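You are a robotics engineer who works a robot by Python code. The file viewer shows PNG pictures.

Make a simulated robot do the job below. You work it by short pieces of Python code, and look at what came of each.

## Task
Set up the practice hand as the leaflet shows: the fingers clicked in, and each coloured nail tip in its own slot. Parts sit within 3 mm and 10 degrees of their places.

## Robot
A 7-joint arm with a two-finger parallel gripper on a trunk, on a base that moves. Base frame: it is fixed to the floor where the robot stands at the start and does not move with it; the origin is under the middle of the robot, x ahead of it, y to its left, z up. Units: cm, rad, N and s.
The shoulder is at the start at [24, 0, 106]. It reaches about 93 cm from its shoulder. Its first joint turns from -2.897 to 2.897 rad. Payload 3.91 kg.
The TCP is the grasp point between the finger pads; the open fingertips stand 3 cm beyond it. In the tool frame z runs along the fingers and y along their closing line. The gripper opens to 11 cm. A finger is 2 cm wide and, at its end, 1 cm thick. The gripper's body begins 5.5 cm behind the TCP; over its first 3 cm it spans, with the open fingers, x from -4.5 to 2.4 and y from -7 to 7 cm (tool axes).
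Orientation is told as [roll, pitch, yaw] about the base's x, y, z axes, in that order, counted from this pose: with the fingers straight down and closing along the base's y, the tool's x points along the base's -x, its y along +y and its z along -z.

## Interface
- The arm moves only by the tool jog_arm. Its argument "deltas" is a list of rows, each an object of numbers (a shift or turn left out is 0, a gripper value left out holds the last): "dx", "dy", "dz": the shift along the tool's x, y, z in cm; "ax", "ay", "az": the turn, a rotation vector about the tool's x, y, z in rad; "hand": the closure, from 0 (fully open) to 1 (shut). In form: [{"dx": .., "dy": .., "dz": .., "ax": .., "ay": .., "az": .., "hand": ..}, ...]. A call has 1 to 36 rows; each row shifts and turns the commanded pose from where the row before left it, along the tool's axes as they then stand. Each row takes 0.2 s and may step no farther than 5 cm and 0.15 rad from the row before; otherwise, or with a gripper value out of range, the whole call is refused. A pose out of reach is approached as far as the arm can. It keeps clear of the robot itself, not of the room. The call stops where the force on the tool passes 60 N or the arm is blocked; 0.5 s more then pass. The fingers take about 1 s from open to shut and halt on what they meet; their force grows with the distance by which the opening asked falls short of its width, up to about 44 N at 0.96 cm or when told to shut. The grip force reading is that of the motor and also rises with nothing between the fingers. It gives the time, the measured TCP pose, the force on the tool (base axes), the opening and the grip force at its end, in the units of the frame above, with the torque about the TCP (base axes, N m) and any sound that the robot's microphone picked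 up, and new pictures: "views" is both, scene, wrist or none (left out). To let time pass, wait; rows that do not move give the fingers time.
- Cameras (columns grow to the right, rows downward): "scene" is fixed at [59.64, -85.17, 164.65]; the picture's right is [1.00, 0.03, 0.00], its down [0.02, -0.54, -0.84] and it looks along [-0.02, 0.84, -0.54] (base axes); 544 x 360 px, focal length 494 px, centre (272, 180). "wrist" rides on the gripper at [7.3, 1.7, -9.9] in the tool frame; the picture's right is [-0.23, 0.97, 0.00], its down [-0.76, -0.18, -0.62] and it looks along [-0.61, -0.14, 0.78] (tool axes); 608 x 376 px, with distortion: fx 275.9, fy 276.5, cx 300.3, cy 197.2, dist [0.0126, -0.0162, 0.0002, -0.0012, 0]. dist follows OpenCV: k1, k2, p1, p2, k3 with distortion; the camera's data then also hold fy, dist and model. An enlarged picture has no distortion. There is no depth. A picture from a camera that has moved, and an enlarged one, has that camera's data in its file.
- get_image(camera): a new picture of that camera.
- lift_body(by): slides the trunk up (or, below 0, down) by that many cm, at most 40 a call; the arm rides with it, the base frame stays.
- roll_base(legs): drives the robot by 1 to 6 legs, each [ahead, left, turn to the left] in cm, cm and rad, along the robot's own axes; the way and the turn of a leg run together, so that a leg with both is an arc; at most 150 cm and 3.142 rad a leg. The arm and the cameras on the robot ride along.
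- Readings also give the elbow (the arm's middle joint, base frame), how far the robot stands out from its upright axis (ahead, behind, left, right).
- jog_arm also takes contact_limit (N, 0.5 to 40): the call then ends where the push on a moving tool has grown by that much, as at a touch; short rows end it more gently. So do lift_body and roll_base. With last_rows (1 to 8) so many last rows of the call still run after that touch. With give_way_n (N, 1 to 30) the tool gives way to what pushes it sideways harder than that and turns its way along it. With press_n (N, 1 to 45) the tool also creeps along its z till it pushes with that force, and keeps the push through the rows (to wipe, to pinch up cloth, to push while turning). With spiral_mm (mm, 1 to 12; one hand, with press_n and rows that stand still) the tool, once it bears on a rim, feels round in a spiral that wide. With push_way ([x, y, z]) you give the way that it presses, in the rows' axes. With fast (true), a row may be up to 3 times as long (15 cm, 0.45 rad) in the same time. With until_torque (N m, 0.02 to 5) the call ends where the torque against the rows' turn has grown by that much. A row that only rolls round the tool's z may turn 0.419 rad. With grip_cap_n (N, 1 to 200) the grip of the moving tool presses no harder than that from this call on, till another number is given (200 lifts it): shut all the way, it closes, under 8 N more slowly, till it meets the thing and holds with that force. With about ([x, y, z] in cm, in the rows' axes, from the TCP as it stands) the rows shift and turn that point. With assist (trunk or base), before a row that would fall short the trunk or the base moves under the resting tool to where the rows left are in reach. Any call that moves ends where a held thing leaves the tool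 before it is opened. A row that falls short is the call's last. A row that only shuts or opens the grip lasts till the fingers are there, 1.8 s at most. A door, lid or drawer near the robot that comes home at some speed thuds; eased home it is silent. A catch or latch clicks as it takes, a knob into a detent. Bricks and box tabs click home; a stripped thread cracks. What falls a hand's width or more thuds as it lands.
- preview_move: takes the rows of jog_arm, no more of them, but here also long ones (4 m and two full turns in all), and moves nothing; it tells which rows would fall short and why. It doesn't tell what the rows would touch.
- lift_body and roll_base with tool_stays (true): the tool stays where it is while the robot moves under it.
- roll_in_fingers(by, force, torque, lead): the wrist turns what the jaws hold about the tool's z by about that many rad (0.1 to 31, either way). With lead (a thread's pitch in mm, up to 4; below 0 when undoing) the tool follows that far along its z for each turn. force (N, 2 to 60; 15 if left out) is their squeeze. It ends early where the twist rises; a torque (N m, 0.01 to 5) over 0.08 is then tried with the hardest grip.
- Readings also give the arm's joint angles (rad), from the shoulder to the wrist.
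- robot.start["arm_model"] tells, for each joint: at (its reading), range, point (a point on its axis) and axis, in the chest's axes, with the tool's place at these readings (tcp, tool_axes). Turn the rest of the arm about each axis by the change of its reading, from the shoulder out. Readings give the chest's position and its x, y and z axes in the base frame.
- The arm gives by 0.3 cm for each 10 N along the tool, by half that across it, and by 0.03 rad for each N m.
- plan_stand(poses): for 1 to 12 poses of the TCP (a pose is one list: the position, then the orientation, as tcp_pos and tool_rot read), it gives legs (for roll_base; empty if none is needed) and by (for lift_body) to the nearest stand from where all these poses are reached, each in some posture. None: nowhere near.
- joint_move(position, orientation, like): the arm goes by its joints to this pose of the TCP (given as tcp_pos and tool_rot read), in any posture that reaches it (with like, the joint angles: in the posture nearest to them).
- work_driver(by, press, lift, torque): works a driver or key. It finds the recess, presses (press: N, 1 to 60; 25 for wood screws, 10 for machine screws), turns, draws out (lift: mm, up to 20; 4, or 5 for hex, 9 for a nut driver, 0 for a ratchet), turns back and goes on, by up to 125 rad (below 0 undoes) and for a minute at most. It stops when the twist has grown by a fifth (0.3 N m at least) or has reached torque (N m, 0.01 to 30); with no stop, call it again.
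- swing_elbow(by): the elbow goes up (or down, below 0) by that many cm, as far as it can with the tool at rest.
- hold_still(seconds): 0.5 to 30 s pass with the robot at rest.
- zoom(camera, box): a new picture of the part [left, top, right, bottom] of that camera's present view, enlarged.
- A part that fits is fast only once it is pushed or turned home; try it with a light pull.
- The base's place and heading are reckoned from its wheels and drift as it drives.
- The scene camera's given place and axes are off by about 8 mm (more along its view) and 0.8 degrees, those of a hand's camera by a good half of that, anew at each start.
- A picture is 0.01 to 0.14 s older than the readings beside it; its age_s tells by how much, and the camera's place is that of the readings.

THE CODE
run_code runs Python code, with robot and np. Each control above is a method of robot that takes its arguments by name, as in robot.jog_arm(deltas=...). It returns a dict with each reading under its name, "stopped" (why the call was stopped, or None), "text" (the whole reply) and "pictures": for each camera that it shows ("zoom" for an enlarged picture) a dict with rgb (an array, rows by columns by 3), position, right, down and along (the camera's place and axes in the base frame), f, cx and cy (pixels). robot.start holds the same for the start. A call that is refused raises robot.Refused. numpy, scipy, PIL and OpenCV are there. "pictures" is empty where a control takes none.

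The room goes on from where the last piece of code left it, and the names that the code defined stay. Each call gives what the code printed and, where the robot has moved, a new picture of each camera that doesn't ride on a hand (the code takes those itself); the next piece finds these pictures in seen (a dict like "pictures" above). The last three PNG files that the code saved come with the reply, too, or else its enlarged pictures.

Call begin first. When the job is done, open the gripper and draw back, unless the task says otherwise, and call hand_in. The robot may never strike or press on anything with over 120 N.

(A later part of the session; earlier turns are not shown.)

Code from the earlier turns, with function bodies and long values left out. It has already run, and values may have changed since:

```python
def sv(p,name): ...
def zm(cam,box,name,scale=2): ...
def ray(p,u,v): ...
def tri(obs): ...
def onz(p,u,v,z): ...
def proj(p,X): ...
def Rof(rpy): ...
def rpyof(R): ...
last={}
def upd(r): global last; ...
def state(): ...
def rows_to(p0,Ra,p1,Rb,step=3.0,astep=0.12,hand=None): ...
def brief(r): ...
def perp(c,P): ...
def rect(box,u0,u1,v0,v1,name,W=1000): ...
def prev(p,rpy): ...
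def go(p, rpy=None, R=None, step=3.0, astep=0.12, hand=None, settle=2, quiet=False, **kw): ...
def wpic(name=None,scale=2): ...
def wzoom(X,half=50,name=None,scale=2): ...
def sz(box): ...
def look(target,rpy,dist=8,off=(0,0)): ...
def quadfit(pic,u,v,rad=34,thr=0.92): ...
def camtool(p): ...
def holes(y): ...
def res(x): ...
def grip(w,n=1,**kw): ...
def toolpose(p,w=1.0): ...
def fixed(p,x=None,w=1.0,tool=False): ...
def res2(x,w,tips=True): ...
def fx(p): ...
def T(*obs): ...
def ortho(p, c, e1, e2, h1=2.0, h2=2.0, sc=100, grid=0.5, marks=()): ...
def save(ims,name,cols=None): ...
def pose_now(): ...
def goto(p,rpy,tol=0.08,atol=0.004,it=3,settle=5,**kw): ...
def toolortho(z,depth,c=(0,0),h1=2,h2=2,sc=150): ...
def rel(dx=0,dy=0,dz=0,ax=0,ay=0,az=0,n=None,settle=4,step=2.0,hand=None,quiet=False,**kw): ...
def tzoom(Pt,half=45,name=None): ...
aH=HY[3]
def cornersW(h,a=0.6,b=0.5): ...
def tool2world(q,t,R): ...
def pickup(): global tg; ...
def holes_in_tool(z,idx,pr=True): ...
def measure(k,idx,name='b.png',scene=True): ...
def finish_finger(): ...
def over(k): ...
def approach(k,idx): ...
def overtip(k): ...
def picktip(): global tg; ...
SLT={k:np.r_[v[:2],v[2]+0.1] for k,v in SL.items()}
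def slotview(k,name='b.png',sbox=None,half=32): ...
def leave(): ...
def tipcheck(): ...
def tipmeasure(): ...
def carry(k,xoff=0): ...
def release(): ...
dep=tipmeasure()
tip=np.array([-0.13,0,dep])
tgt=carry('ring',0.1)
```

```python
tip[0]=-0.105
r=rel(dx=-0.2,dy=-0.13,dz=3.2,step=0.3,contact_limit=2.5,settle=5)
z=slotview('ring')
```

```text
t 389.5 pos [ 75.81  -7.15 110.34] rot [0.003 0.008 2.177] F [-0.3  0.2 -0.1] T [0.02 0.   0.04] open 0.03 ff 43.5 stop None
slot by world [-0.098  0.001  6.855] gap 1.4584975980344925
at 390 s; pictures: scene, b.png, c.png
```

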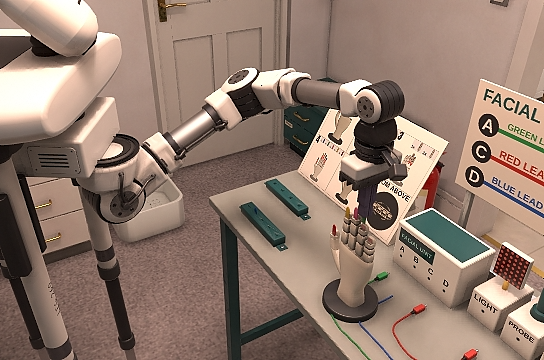

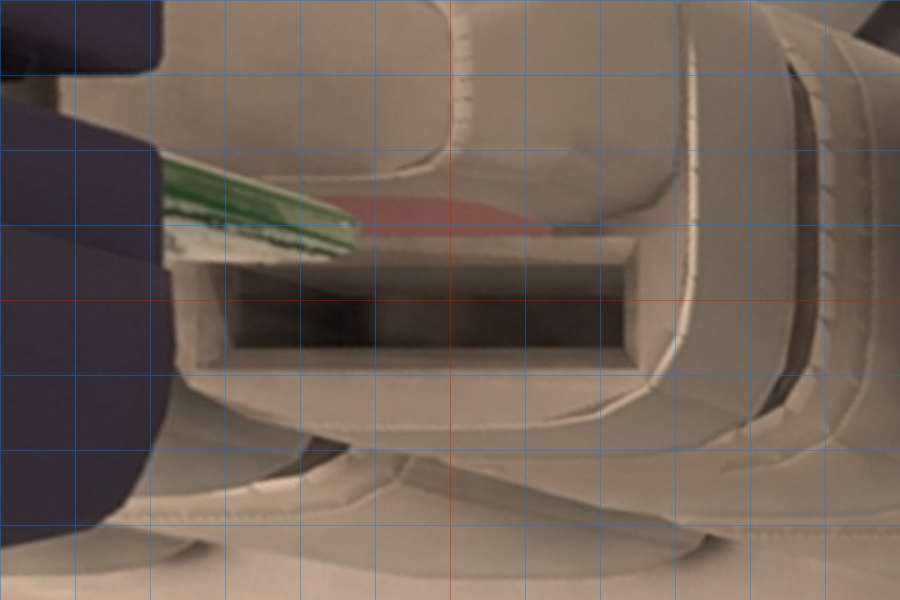

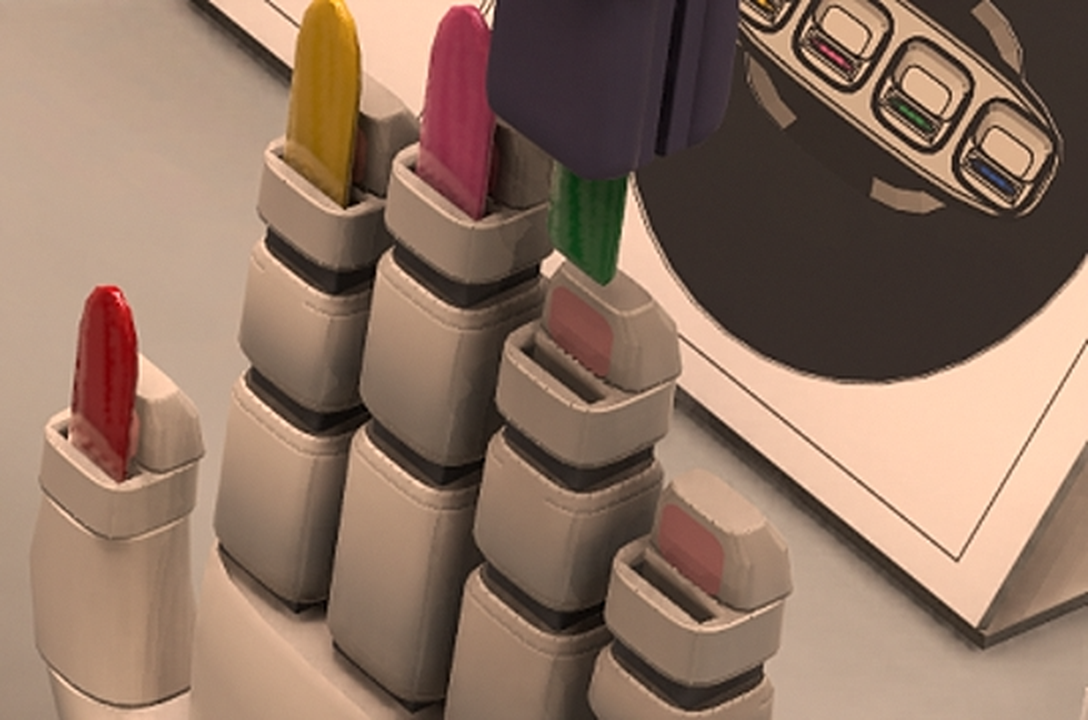

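```python
r=rel(dx=0.0,dy=0.01,dz=1.1,step=0.2,contact_limit=2.5,settle=5)
z=slotview('ring')
```

```text
t 391.9 pos [ 75.73  -6.9  109.18] rot [0.003 0.008 2.177] F [-0.8  1.3  0.2] T [-0.01 -0.03 -0.01] open 0.03 ff 44.4 stop None
slot by world [ 0.088 -0.055  5.841] gap 0.44346616936713623
at 392 s; pictures: scene, b.png, c.png
```

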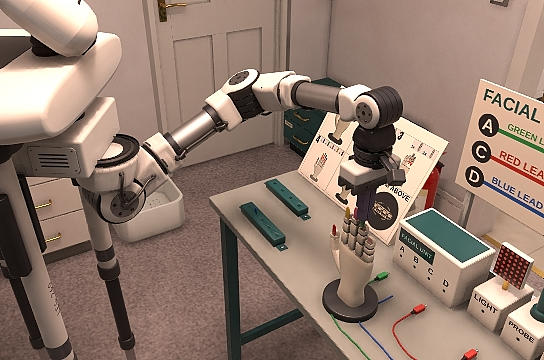

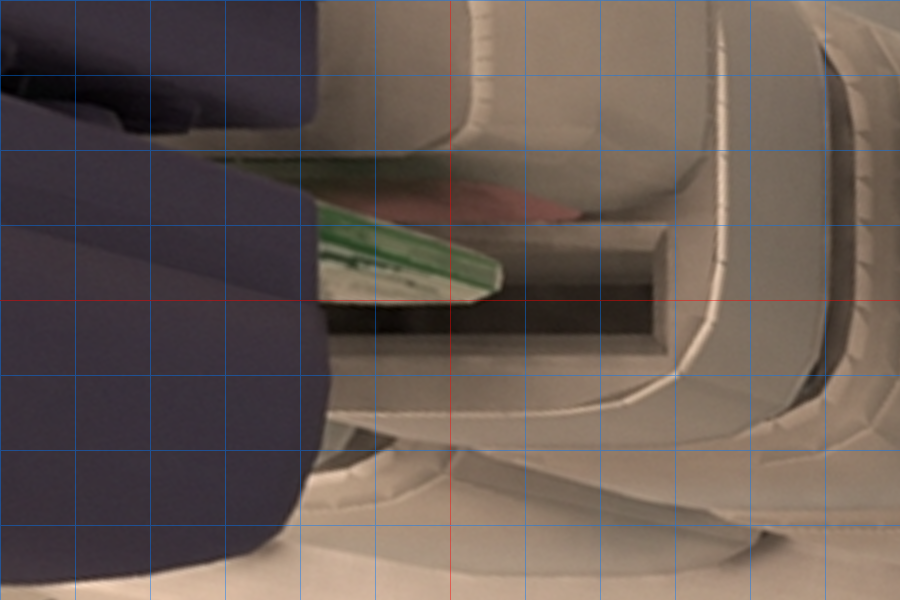

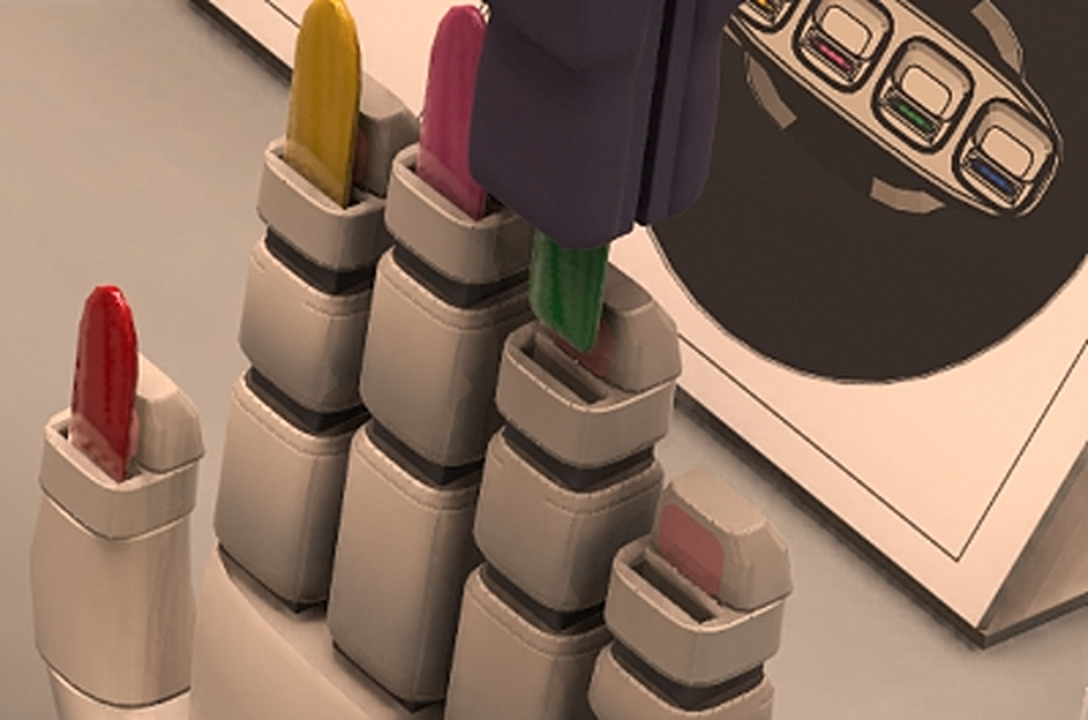

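```python
r=rel(dx=0.1,dy=-0.03,dz=0.1,n=1,settle=3,contact_limit=3)
z=slotview('ring',name='a.png')
r=rel(dz=1.8,step=0.1,contact_limit=3,settle=3)
z=slotview('ring')
```

```text
t 392.9 pos [ 75.74  -7.11 109.08] rot [0.003 0.008 2.177] F [ 0.6 -0.1 -0.1] T [-0.02  0.02 -0.04] open 0.03 ff 43.9 stop None
slot by world [-0.029  0.021  5.597] gap 0.20064661214441948
t 396.0 pos [ 75.73  -7.05 107.99] rot [0.003 0.008 2.177] F [ 0.  -0.1  0.1] T [0.03 0.04 0.01] open 0.03 ff 43.8 stop stopped in row 13: the force on the tool changed by as much as was asked; the commanded pose now lies on the row's line, as far along as the tool got
slot by world [-0.088  0.052  4.537] gap -0.8589834304861821
at 396 s; pictures: scene, a.png, b.png, c.png
```

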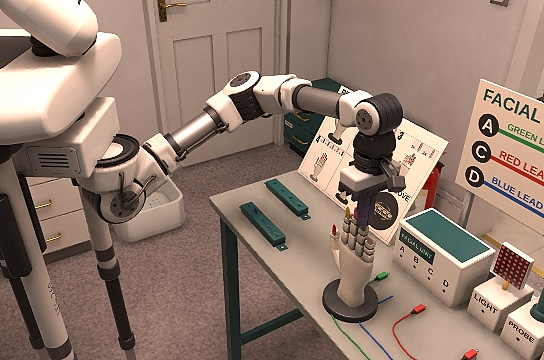

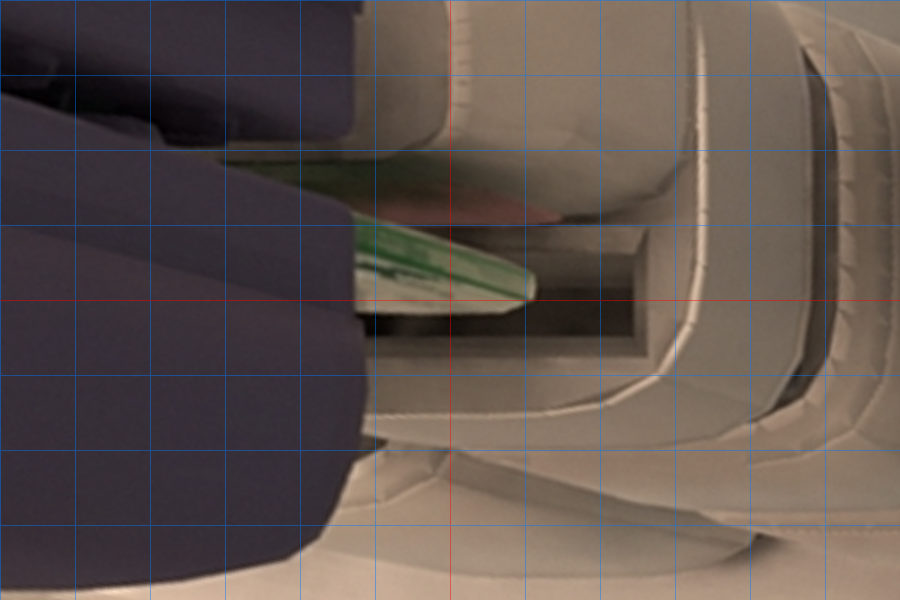

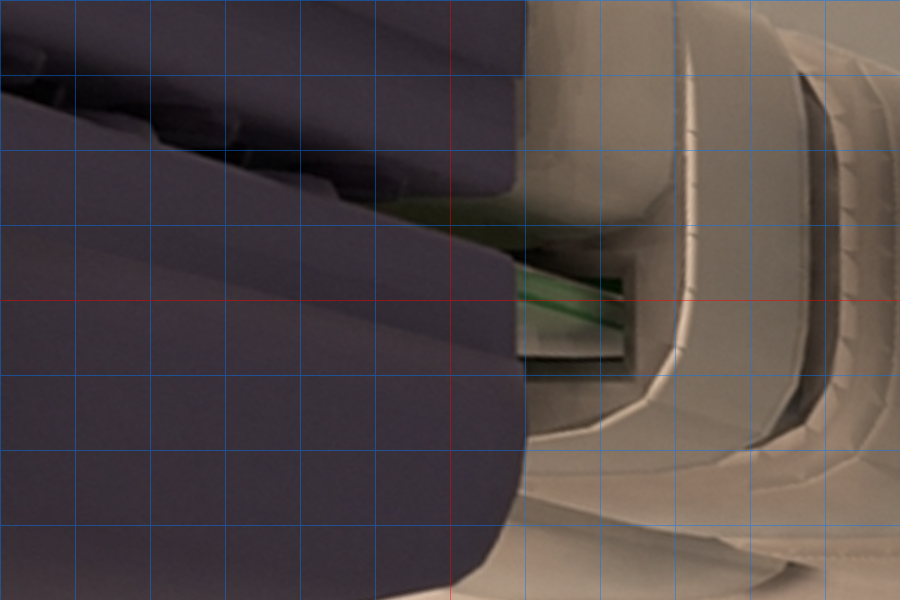

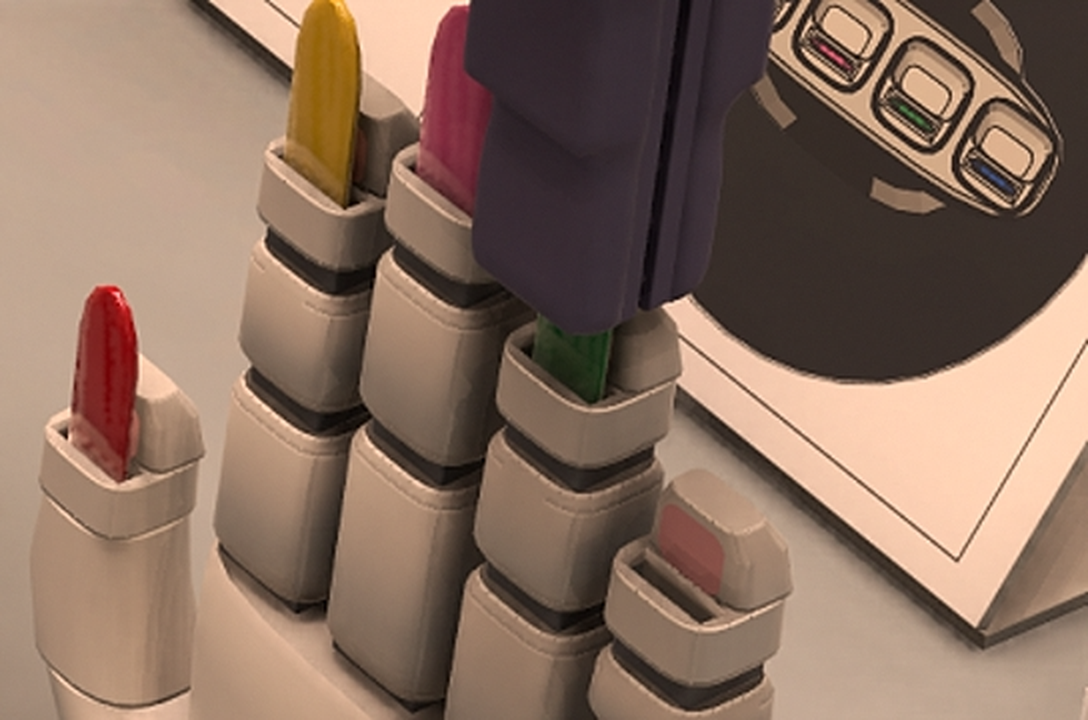

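```python
r=rel(dz=0.6,step=0.06,contact_limit=4,settle=3)
z=slotview('ring')
```

```text
t 398.1 pos [ 75.74  -7.05 107.75] rot [0.003 0.008 2.177] F [-1.1 -0.2  0.4] T [-0.03  0.    0.01] open 0.03 ff 44.3 stop stopped in row 8: the force on the tool changed by as much as was asked; the commanded pose now lies on the row's line, as far along as the tool got
slot by world [-0.109  0.1    4.391] gap -1.0047220740369678
at 398 s; pictures: scene, b.png, c.png
```

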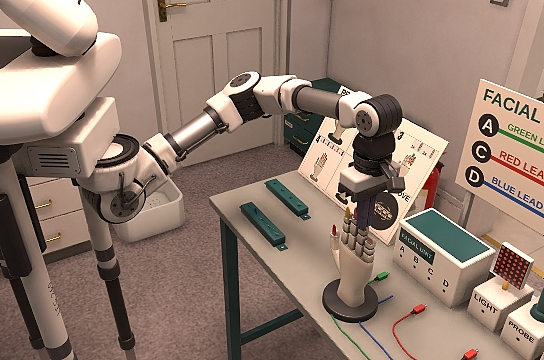

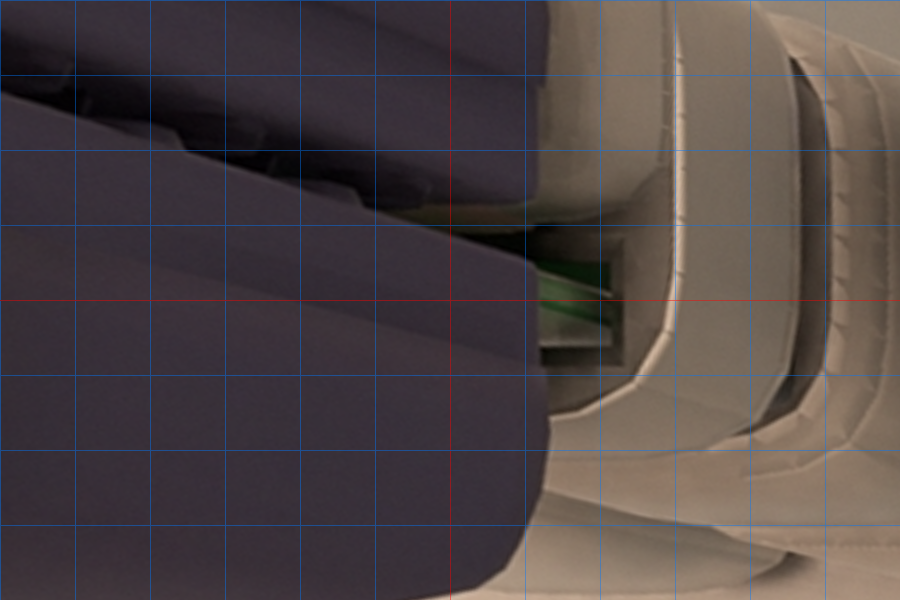

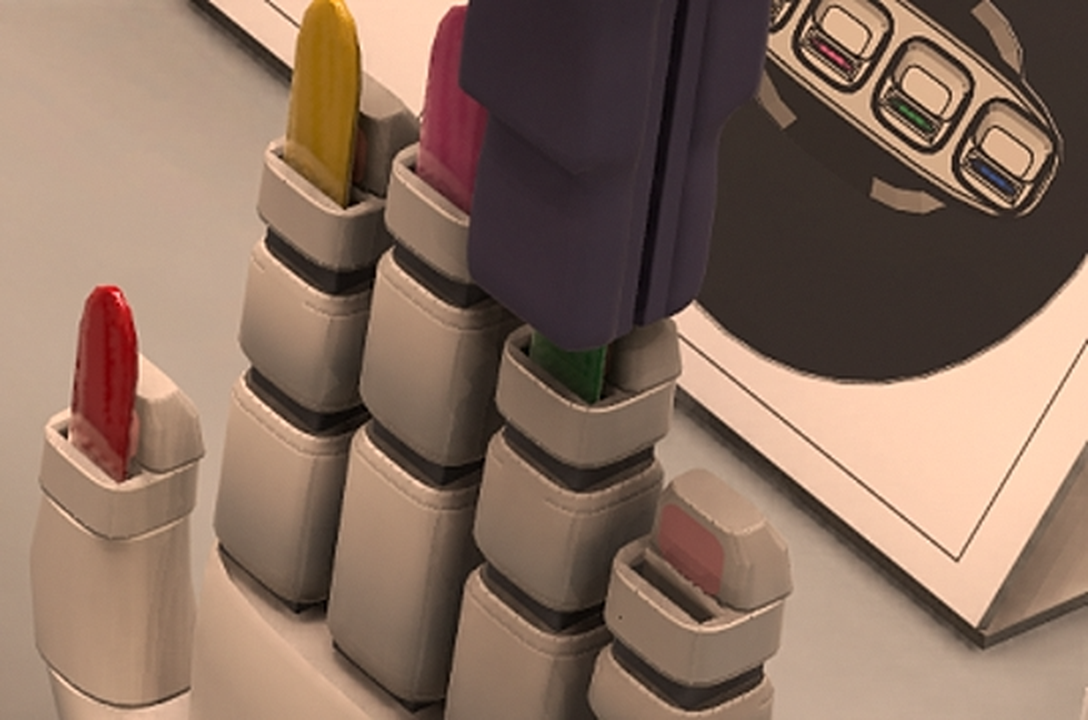

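```python
r=rel(dz=0.5,step=0.05,contact_limit=6,settle=3)
z=slotview('ring')
```

```text
t 400.0 pos [ 75.71  -7.06 107.74] rot [0.003 0.008 2.177] F [0.  1.2 0.7] T [0.01 0.   0.02] open 0.03 ff 44.0 stop stopped in row 7: the force on the tool changed by as much as was asked; the commanded pose now lies on the row's line, as far along as the tool got
slot by world [-0.095  0.081  4.387] gap -1.0094349744954396
at 400 s; pictures: scene, b.png, c.png
```

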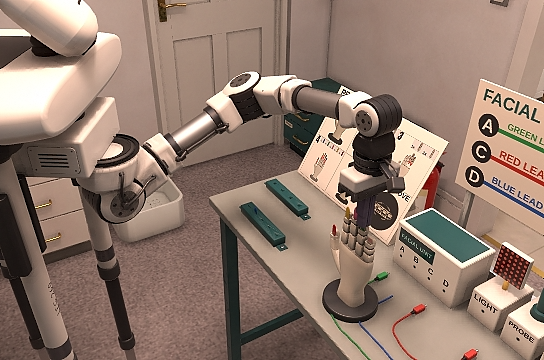

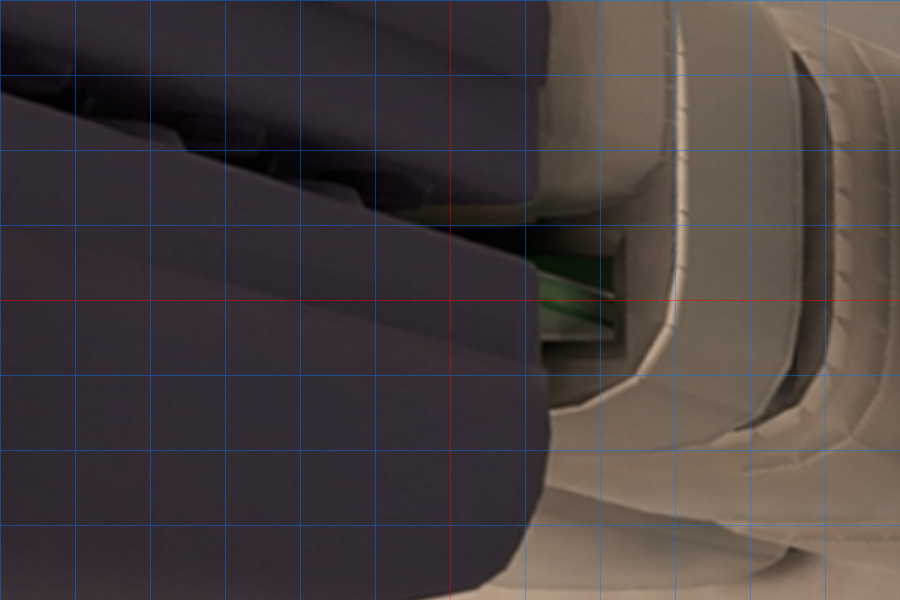

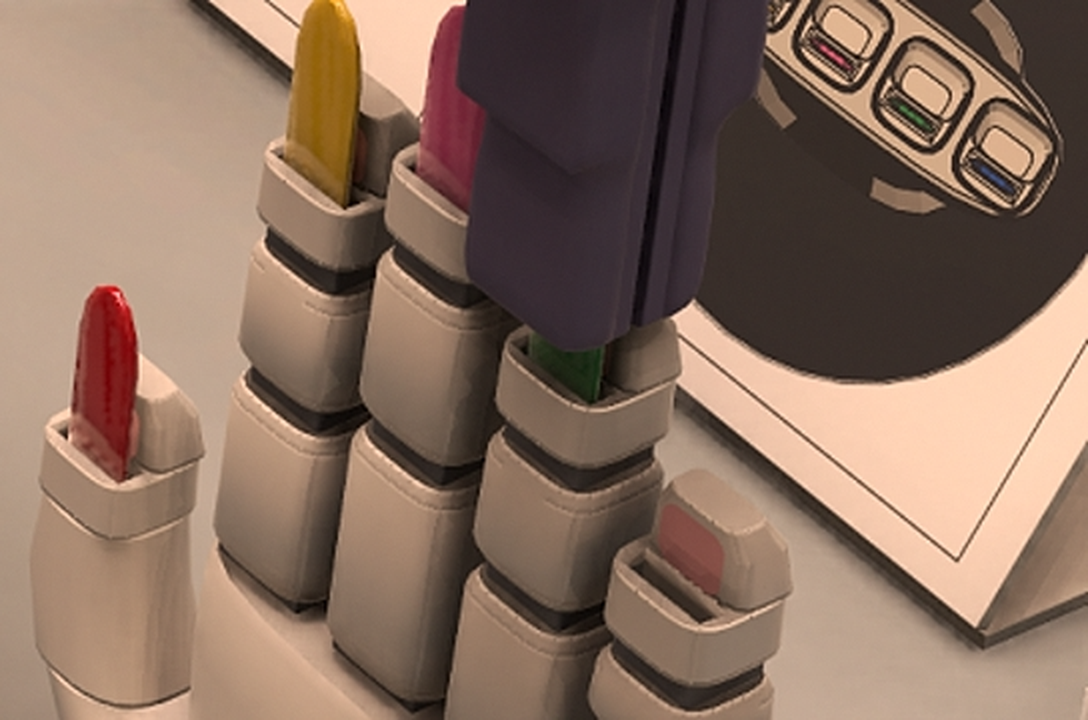

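```python
if release(): z=overtip('blue')
```

```text
t 400.9 pos [ 75.72  -7.05 107.74] rot [0.003 0.008 2.177] F [0.2 0.5 0.2] T [-0.02  0.02  0.01] open 1.24 ff 0.1 stop None
t 403.1 pos [ 75.68  -7.11 110.72] rot [0.003 0.008 2.177] F [0.2 0.9 0.6] T [-0.01  0.02  0.01] open 1.24 ff 0.2 stop None
t 405.8 pos [ 75.86  -7.01 115.05] rot [0.003 0.008 2.177] F [ 0.4  0.2 -0.4] T [0.02 0.   0.01] open 1.24 ff 0.1 stop None
t 413.6 pos [52.41 23.46 90.34] rot [-0.002 -0.002  2.148] F [ 0.4  0.3 -0.1] T [0.02 0.01 0.02] open 2.01 ff 0.2 stop None
[52.448 23.456 90.349] [-0.074  0.013  6.302]
at 414 s; pictures: scene, a.png, c.png
```

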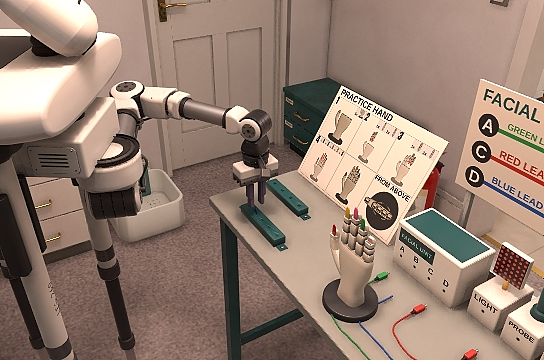

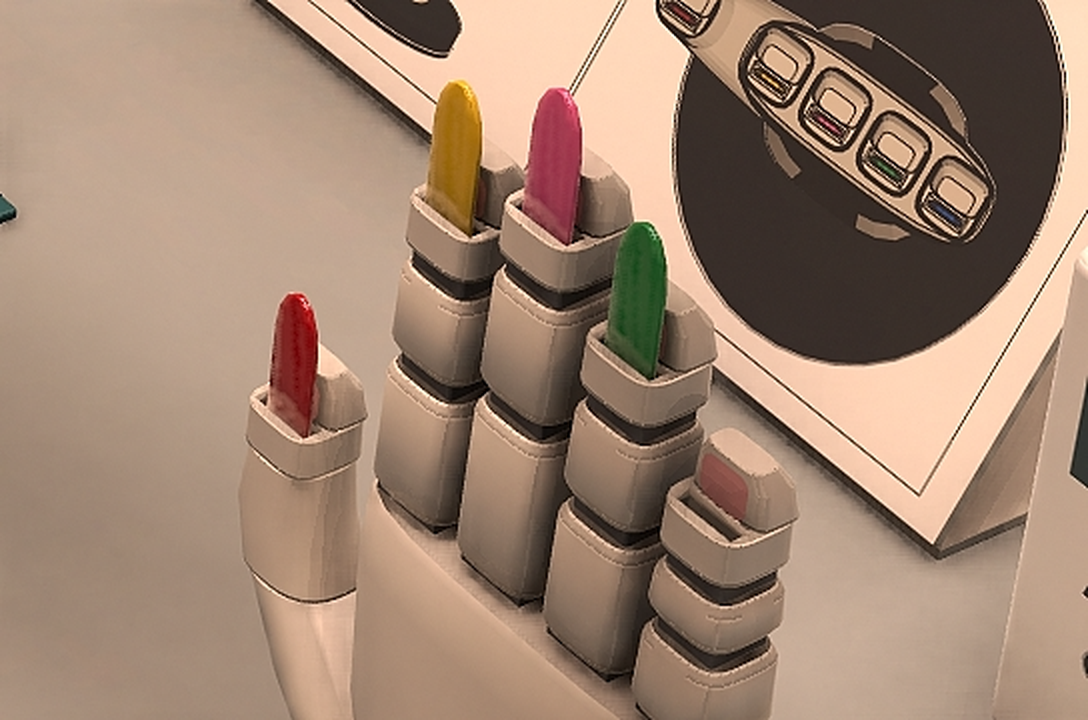

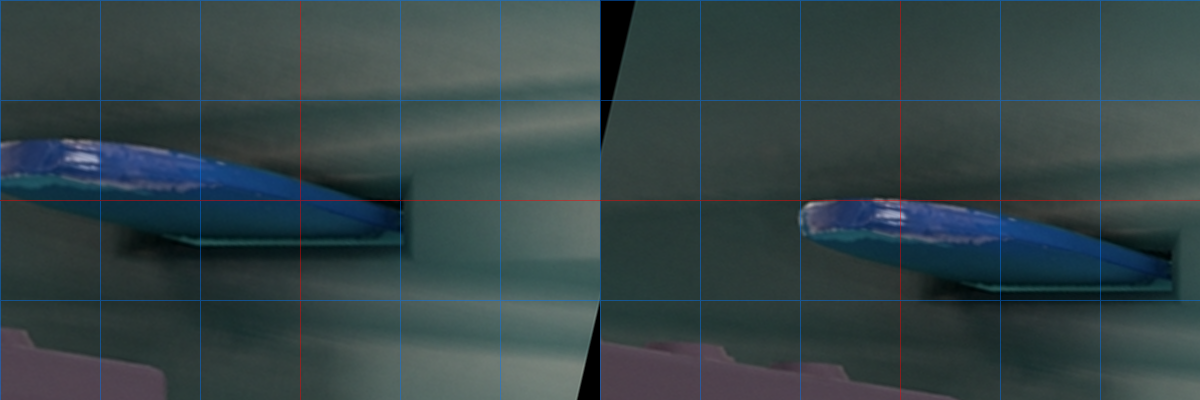

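```python
r=rel(dx=-0.02,dy=0.1,dz=2.32,step=0.4,contact_limit=4,settle=5)
tipcheck()
```

```text
t 416.0 pos [52.5  23.19 88.04] rot [-0.002 -0.002  2.148] F [-0.7  0.3 -0.7] T [-0.05 -0.02  0.01] open 2.01 ff 0.2 stop None
[52.391 23.234 88.063]
at 416 s; pictures: scene, b.png
```

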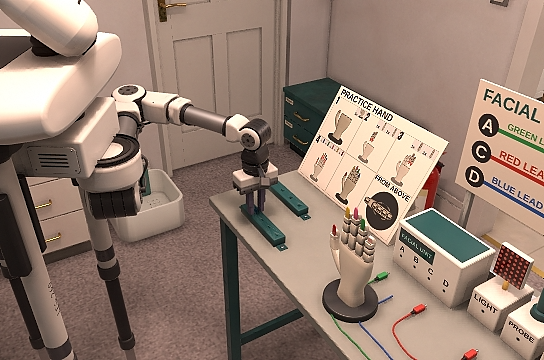

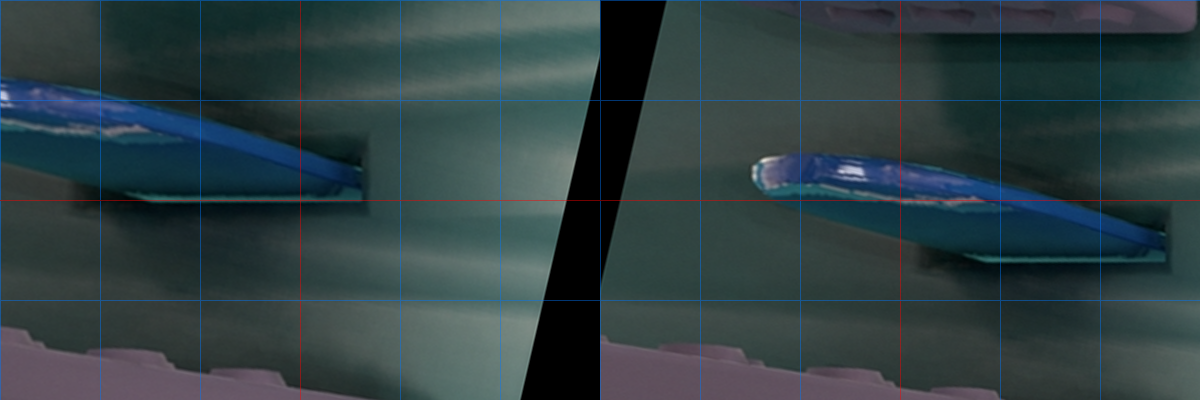

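```python
r=rel(dx=-0.2,dy=-0.12,dz=0.03,n=2,contact_limit=4,settle=5)
tipcheck()
```

```text
t 417.6 pos [52.27 23.41 88.01] rot [-0.002 -0.002  2.148] F [ 0.1 -0.2  0. ] T [-0.01  0.02  0.  ] open 2.01 ff 0.0 stop None
[52.279 23.442 87.989]
at 418 s; pictures: scene, b.png
```

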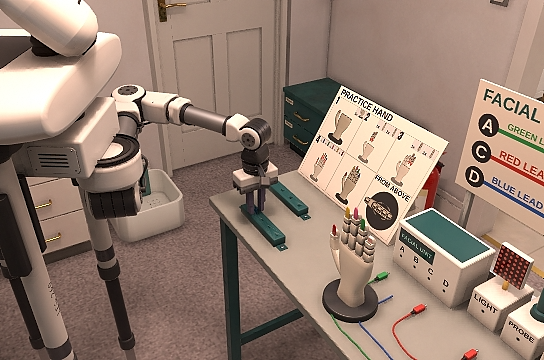

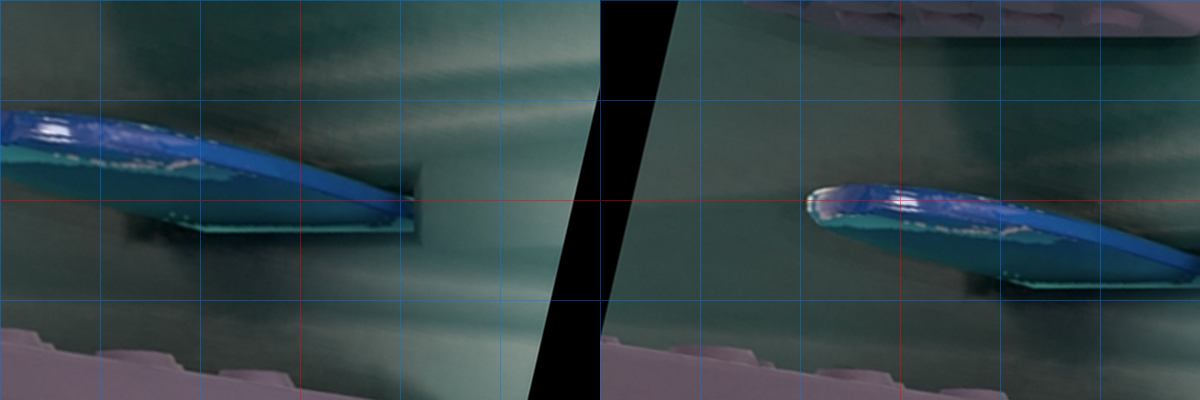

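```python
r=picktip()
dep=tipmeasure()
tip=np.array([-0.11,0,dep])
tgt=carry('little',0.2)
r=go(tgt+[0,0,4.5],[0,0,aH],step=0.5,settle=5,contact_limit=3)
z=slotview('little')
```

```text
t 420.8 pos [52.4  23.42 88.01] rot [-0.002 -0.002  2.148] F [-0.6  0.4 -0.3] T [0.01 0.   0.  ] open 0.08 ff 18.6 stop None
[-0.04, -0.09, 0.07]
[52.321 23.435 87.96 ] [-0.002 -0.003  2.148]
t 423.4 pos [52.32 23.44 90.35] rot [-0.002 -0.002  2.148] F [-0.2  0.1 -0.7] T [0.01 0.01 0.01] open 0.08 ff 18.8 stop None
depth 5.380289024182892
t 429.3 pos [ 77.03  -9.32 116.99] rot [-0.002 -0.001  2.176] F [ 0.  -0.5 -0.1] T [0.03 0.03 0.02] open 0.08 ff 18.8 stop None
t 432.7 pos [ 77.26  -9.21 111.36] rot [-0.002 -0.001  2.176] F [ 0.  -0.9  0.3] T [ 0.01 -0.01 -0.02] open 0.08 ff 18.6 stop None
slot by world [-0.279  0.111  9.824] gap 4.443767881785144
at 433 s; pictures: scene, a.png, b.png, c.png
```

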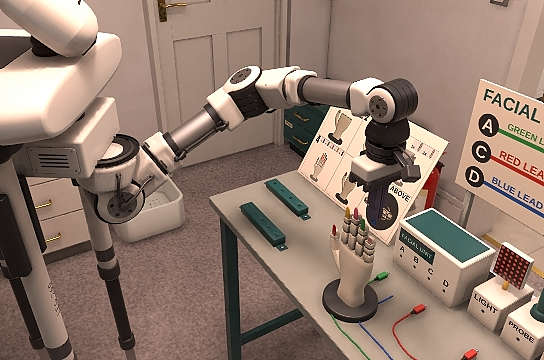

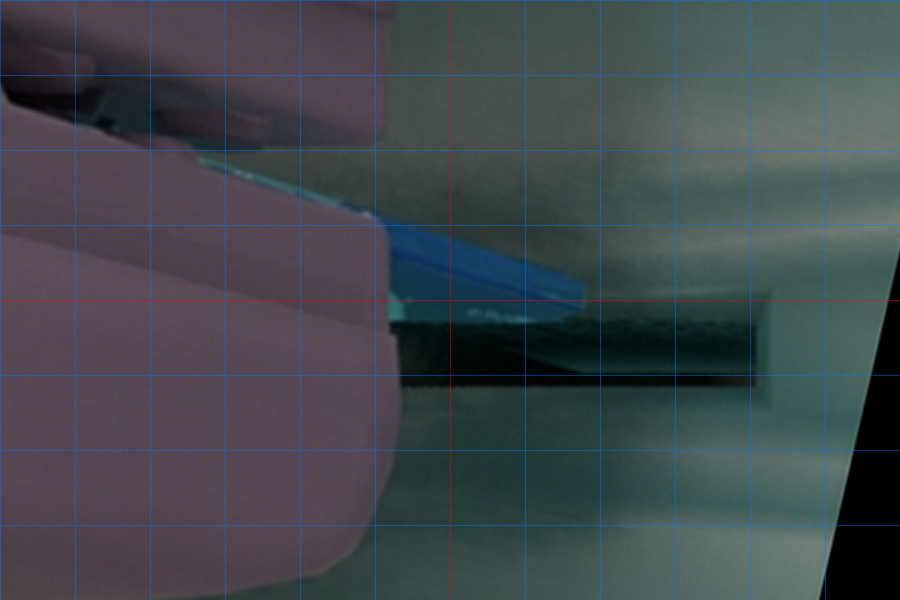

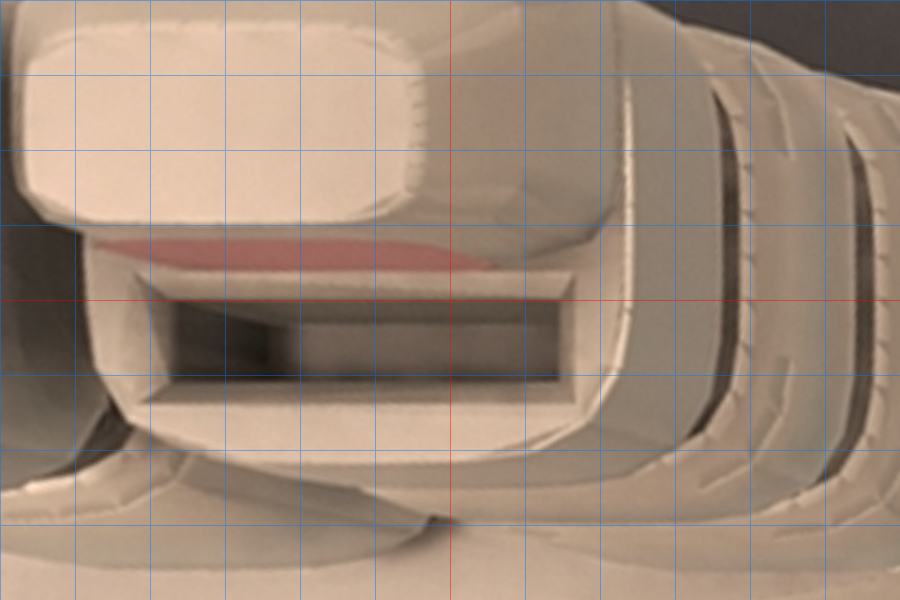

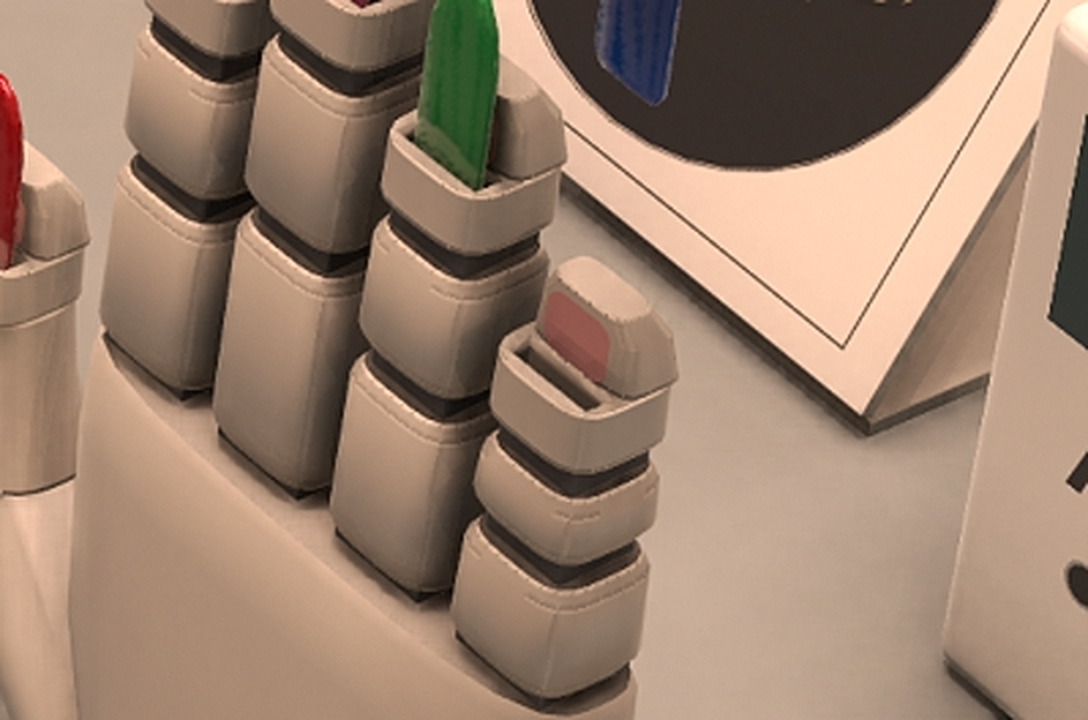

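```python
tip[0]=-0.065
r=rel(dx=-0.2,dy=0.12,dz=3.1,step=0.3,contact_limit=2.5,settle=5)
z=slotview('little')
```

```text
t 436.1 pos [ 77.05  -9.1  108.46] rot [-0.002 -0.001  2.176] F [-0.8  1.1 -0.7] T [-0.01  0.03  0.  ] open 0.08 ff 18.3 stop None
slot by world [-0.126  0.081  6.899] gap 1.5187312010078617
at 436 s; pictures: scene, b.png, c.png
```

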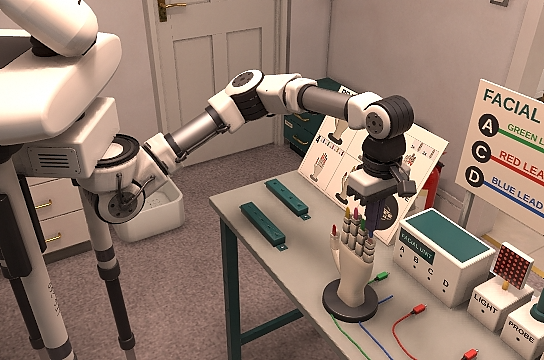

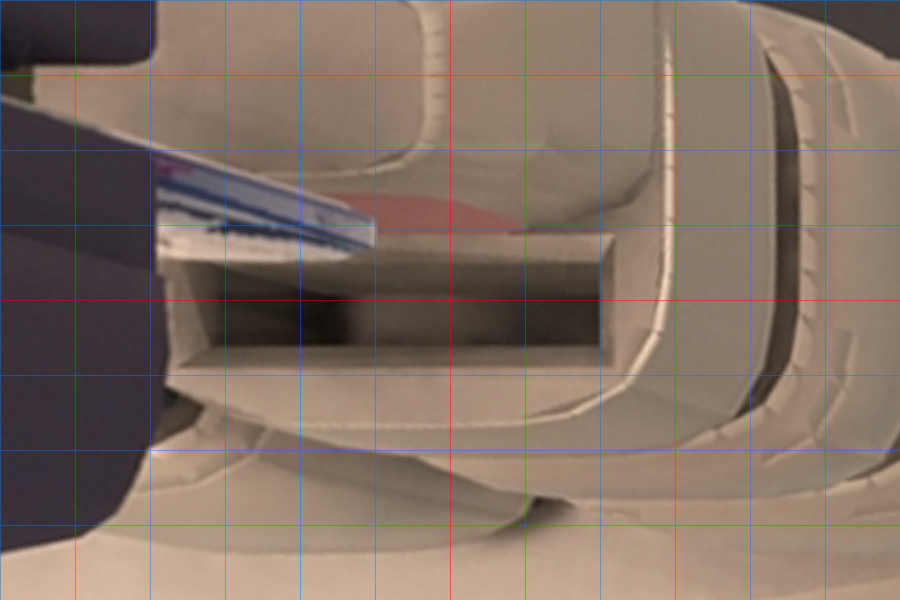

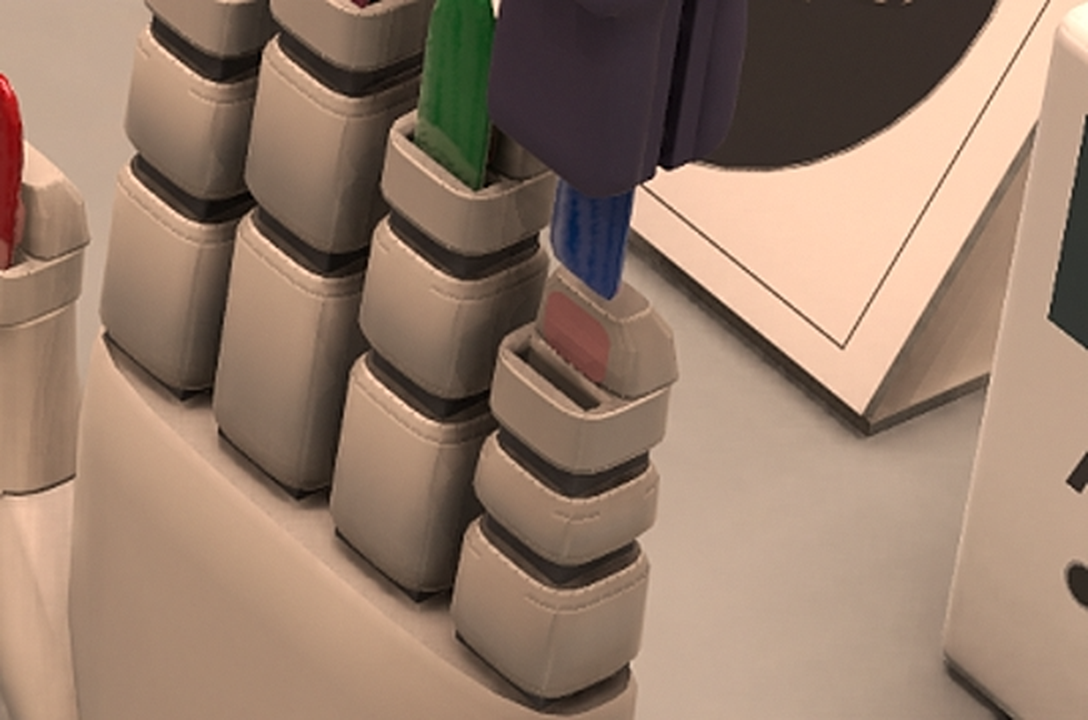

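```python
r=rel(dx=-0.11,dy=0.0,dz=1.15,step=0.2,contact_limit=2.5,settle=5)
z=slotview('little')
```

```text
t 438.5 pos [ 77.05  -8.96 107.22] rot [-0.002 -0.001  2.176] F [ 0.4 -0.9  0.9] T [ 0.    0.03 -0.02] open 0.08 ff 18.5 stop None
slot by world [0.002 0.048 5.666] gap 0.28599541677766105
at 439 s; pictures: scene, b.png, c.png
```

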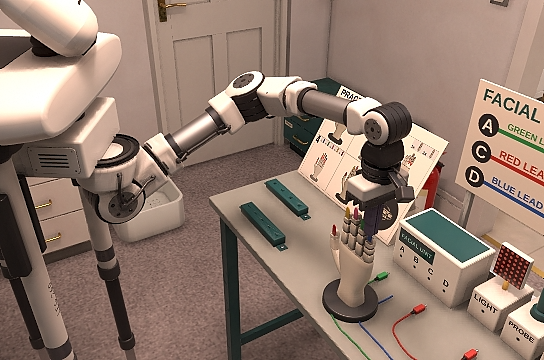

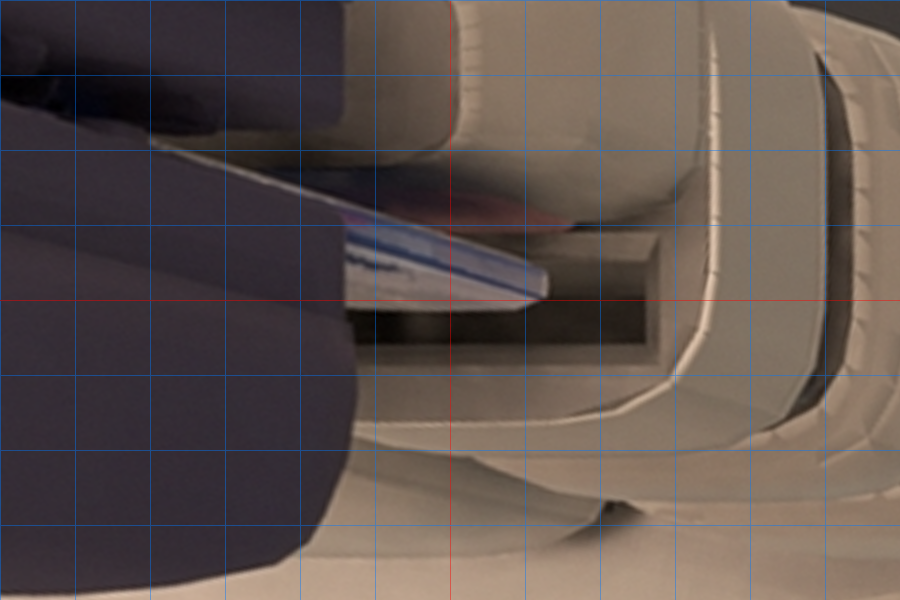

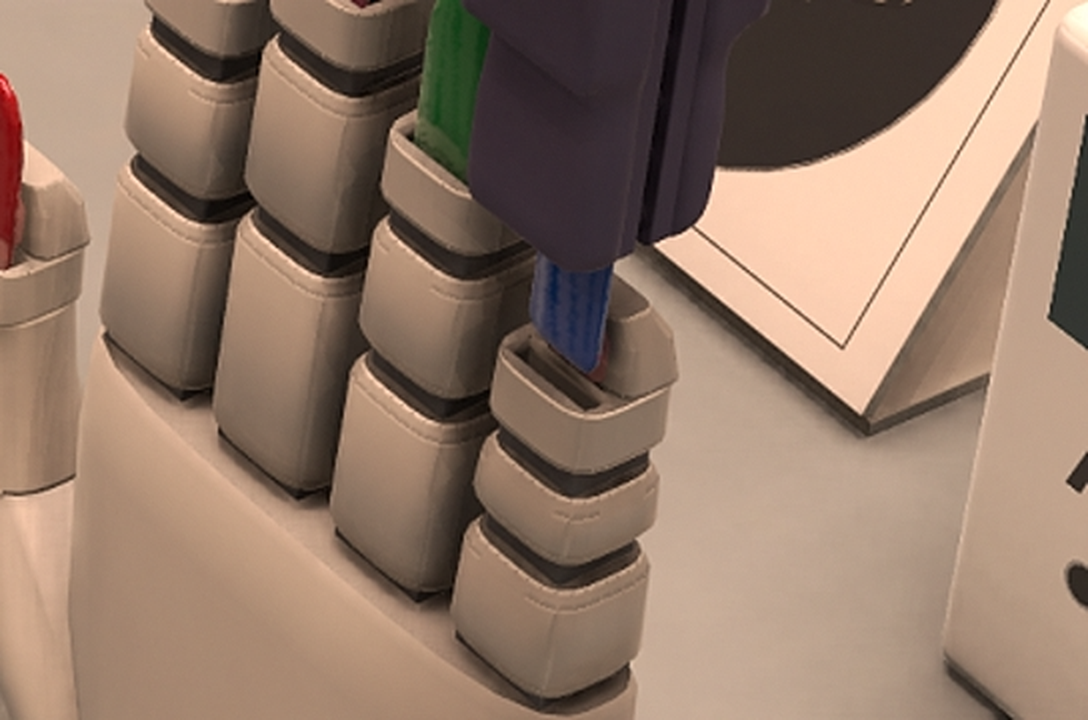

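```python
r=rel(dx=0.03,dy=0.0,dz=1.8,step=0.1,contact_limit=3,settle=3)
z=slotview('little',name='a.png')
if last['tcp_pos'][2]-SLT['little'][2]-tip[2]<-0.6:
    r=rel(dz=0.5,step=0.05,contact_limit=4,settle=3)
    z=slotview('little')
```

```text
t 442.3 pos [ 77.02  -8.98 105.91] rot [-0.002 -0.001  2.176] F [-0.7  0.2  0.4] T [-0.03 -0.01  0.  ] open 0.08 ff 19.3 stop stopped in row 16: the force on the tool changed by as much as was asked; the commanded pose now lies on the row's line, as far along as the tool got
slot by world [-0.106  0.016  4.304] gap -1.076184862400174
t 443.7 pos [ 77.01  -8.97 105.91] rot [-0.002 -0.001  2.176] F [ 0.6 -0.8  0.5] T [ 0.07 -0.01 -0.03] open 0.08 ff 18.7 stop stopped in row 5: the force on the tool changed by as much as was asked; the commanded pose now lies on the row's line, as far along as the tool got
slot by world [-0.098  0.012  4.304] gap -1.0759188640744437
at 444 s; pictures: scene, a.png, b.png, c.png
```

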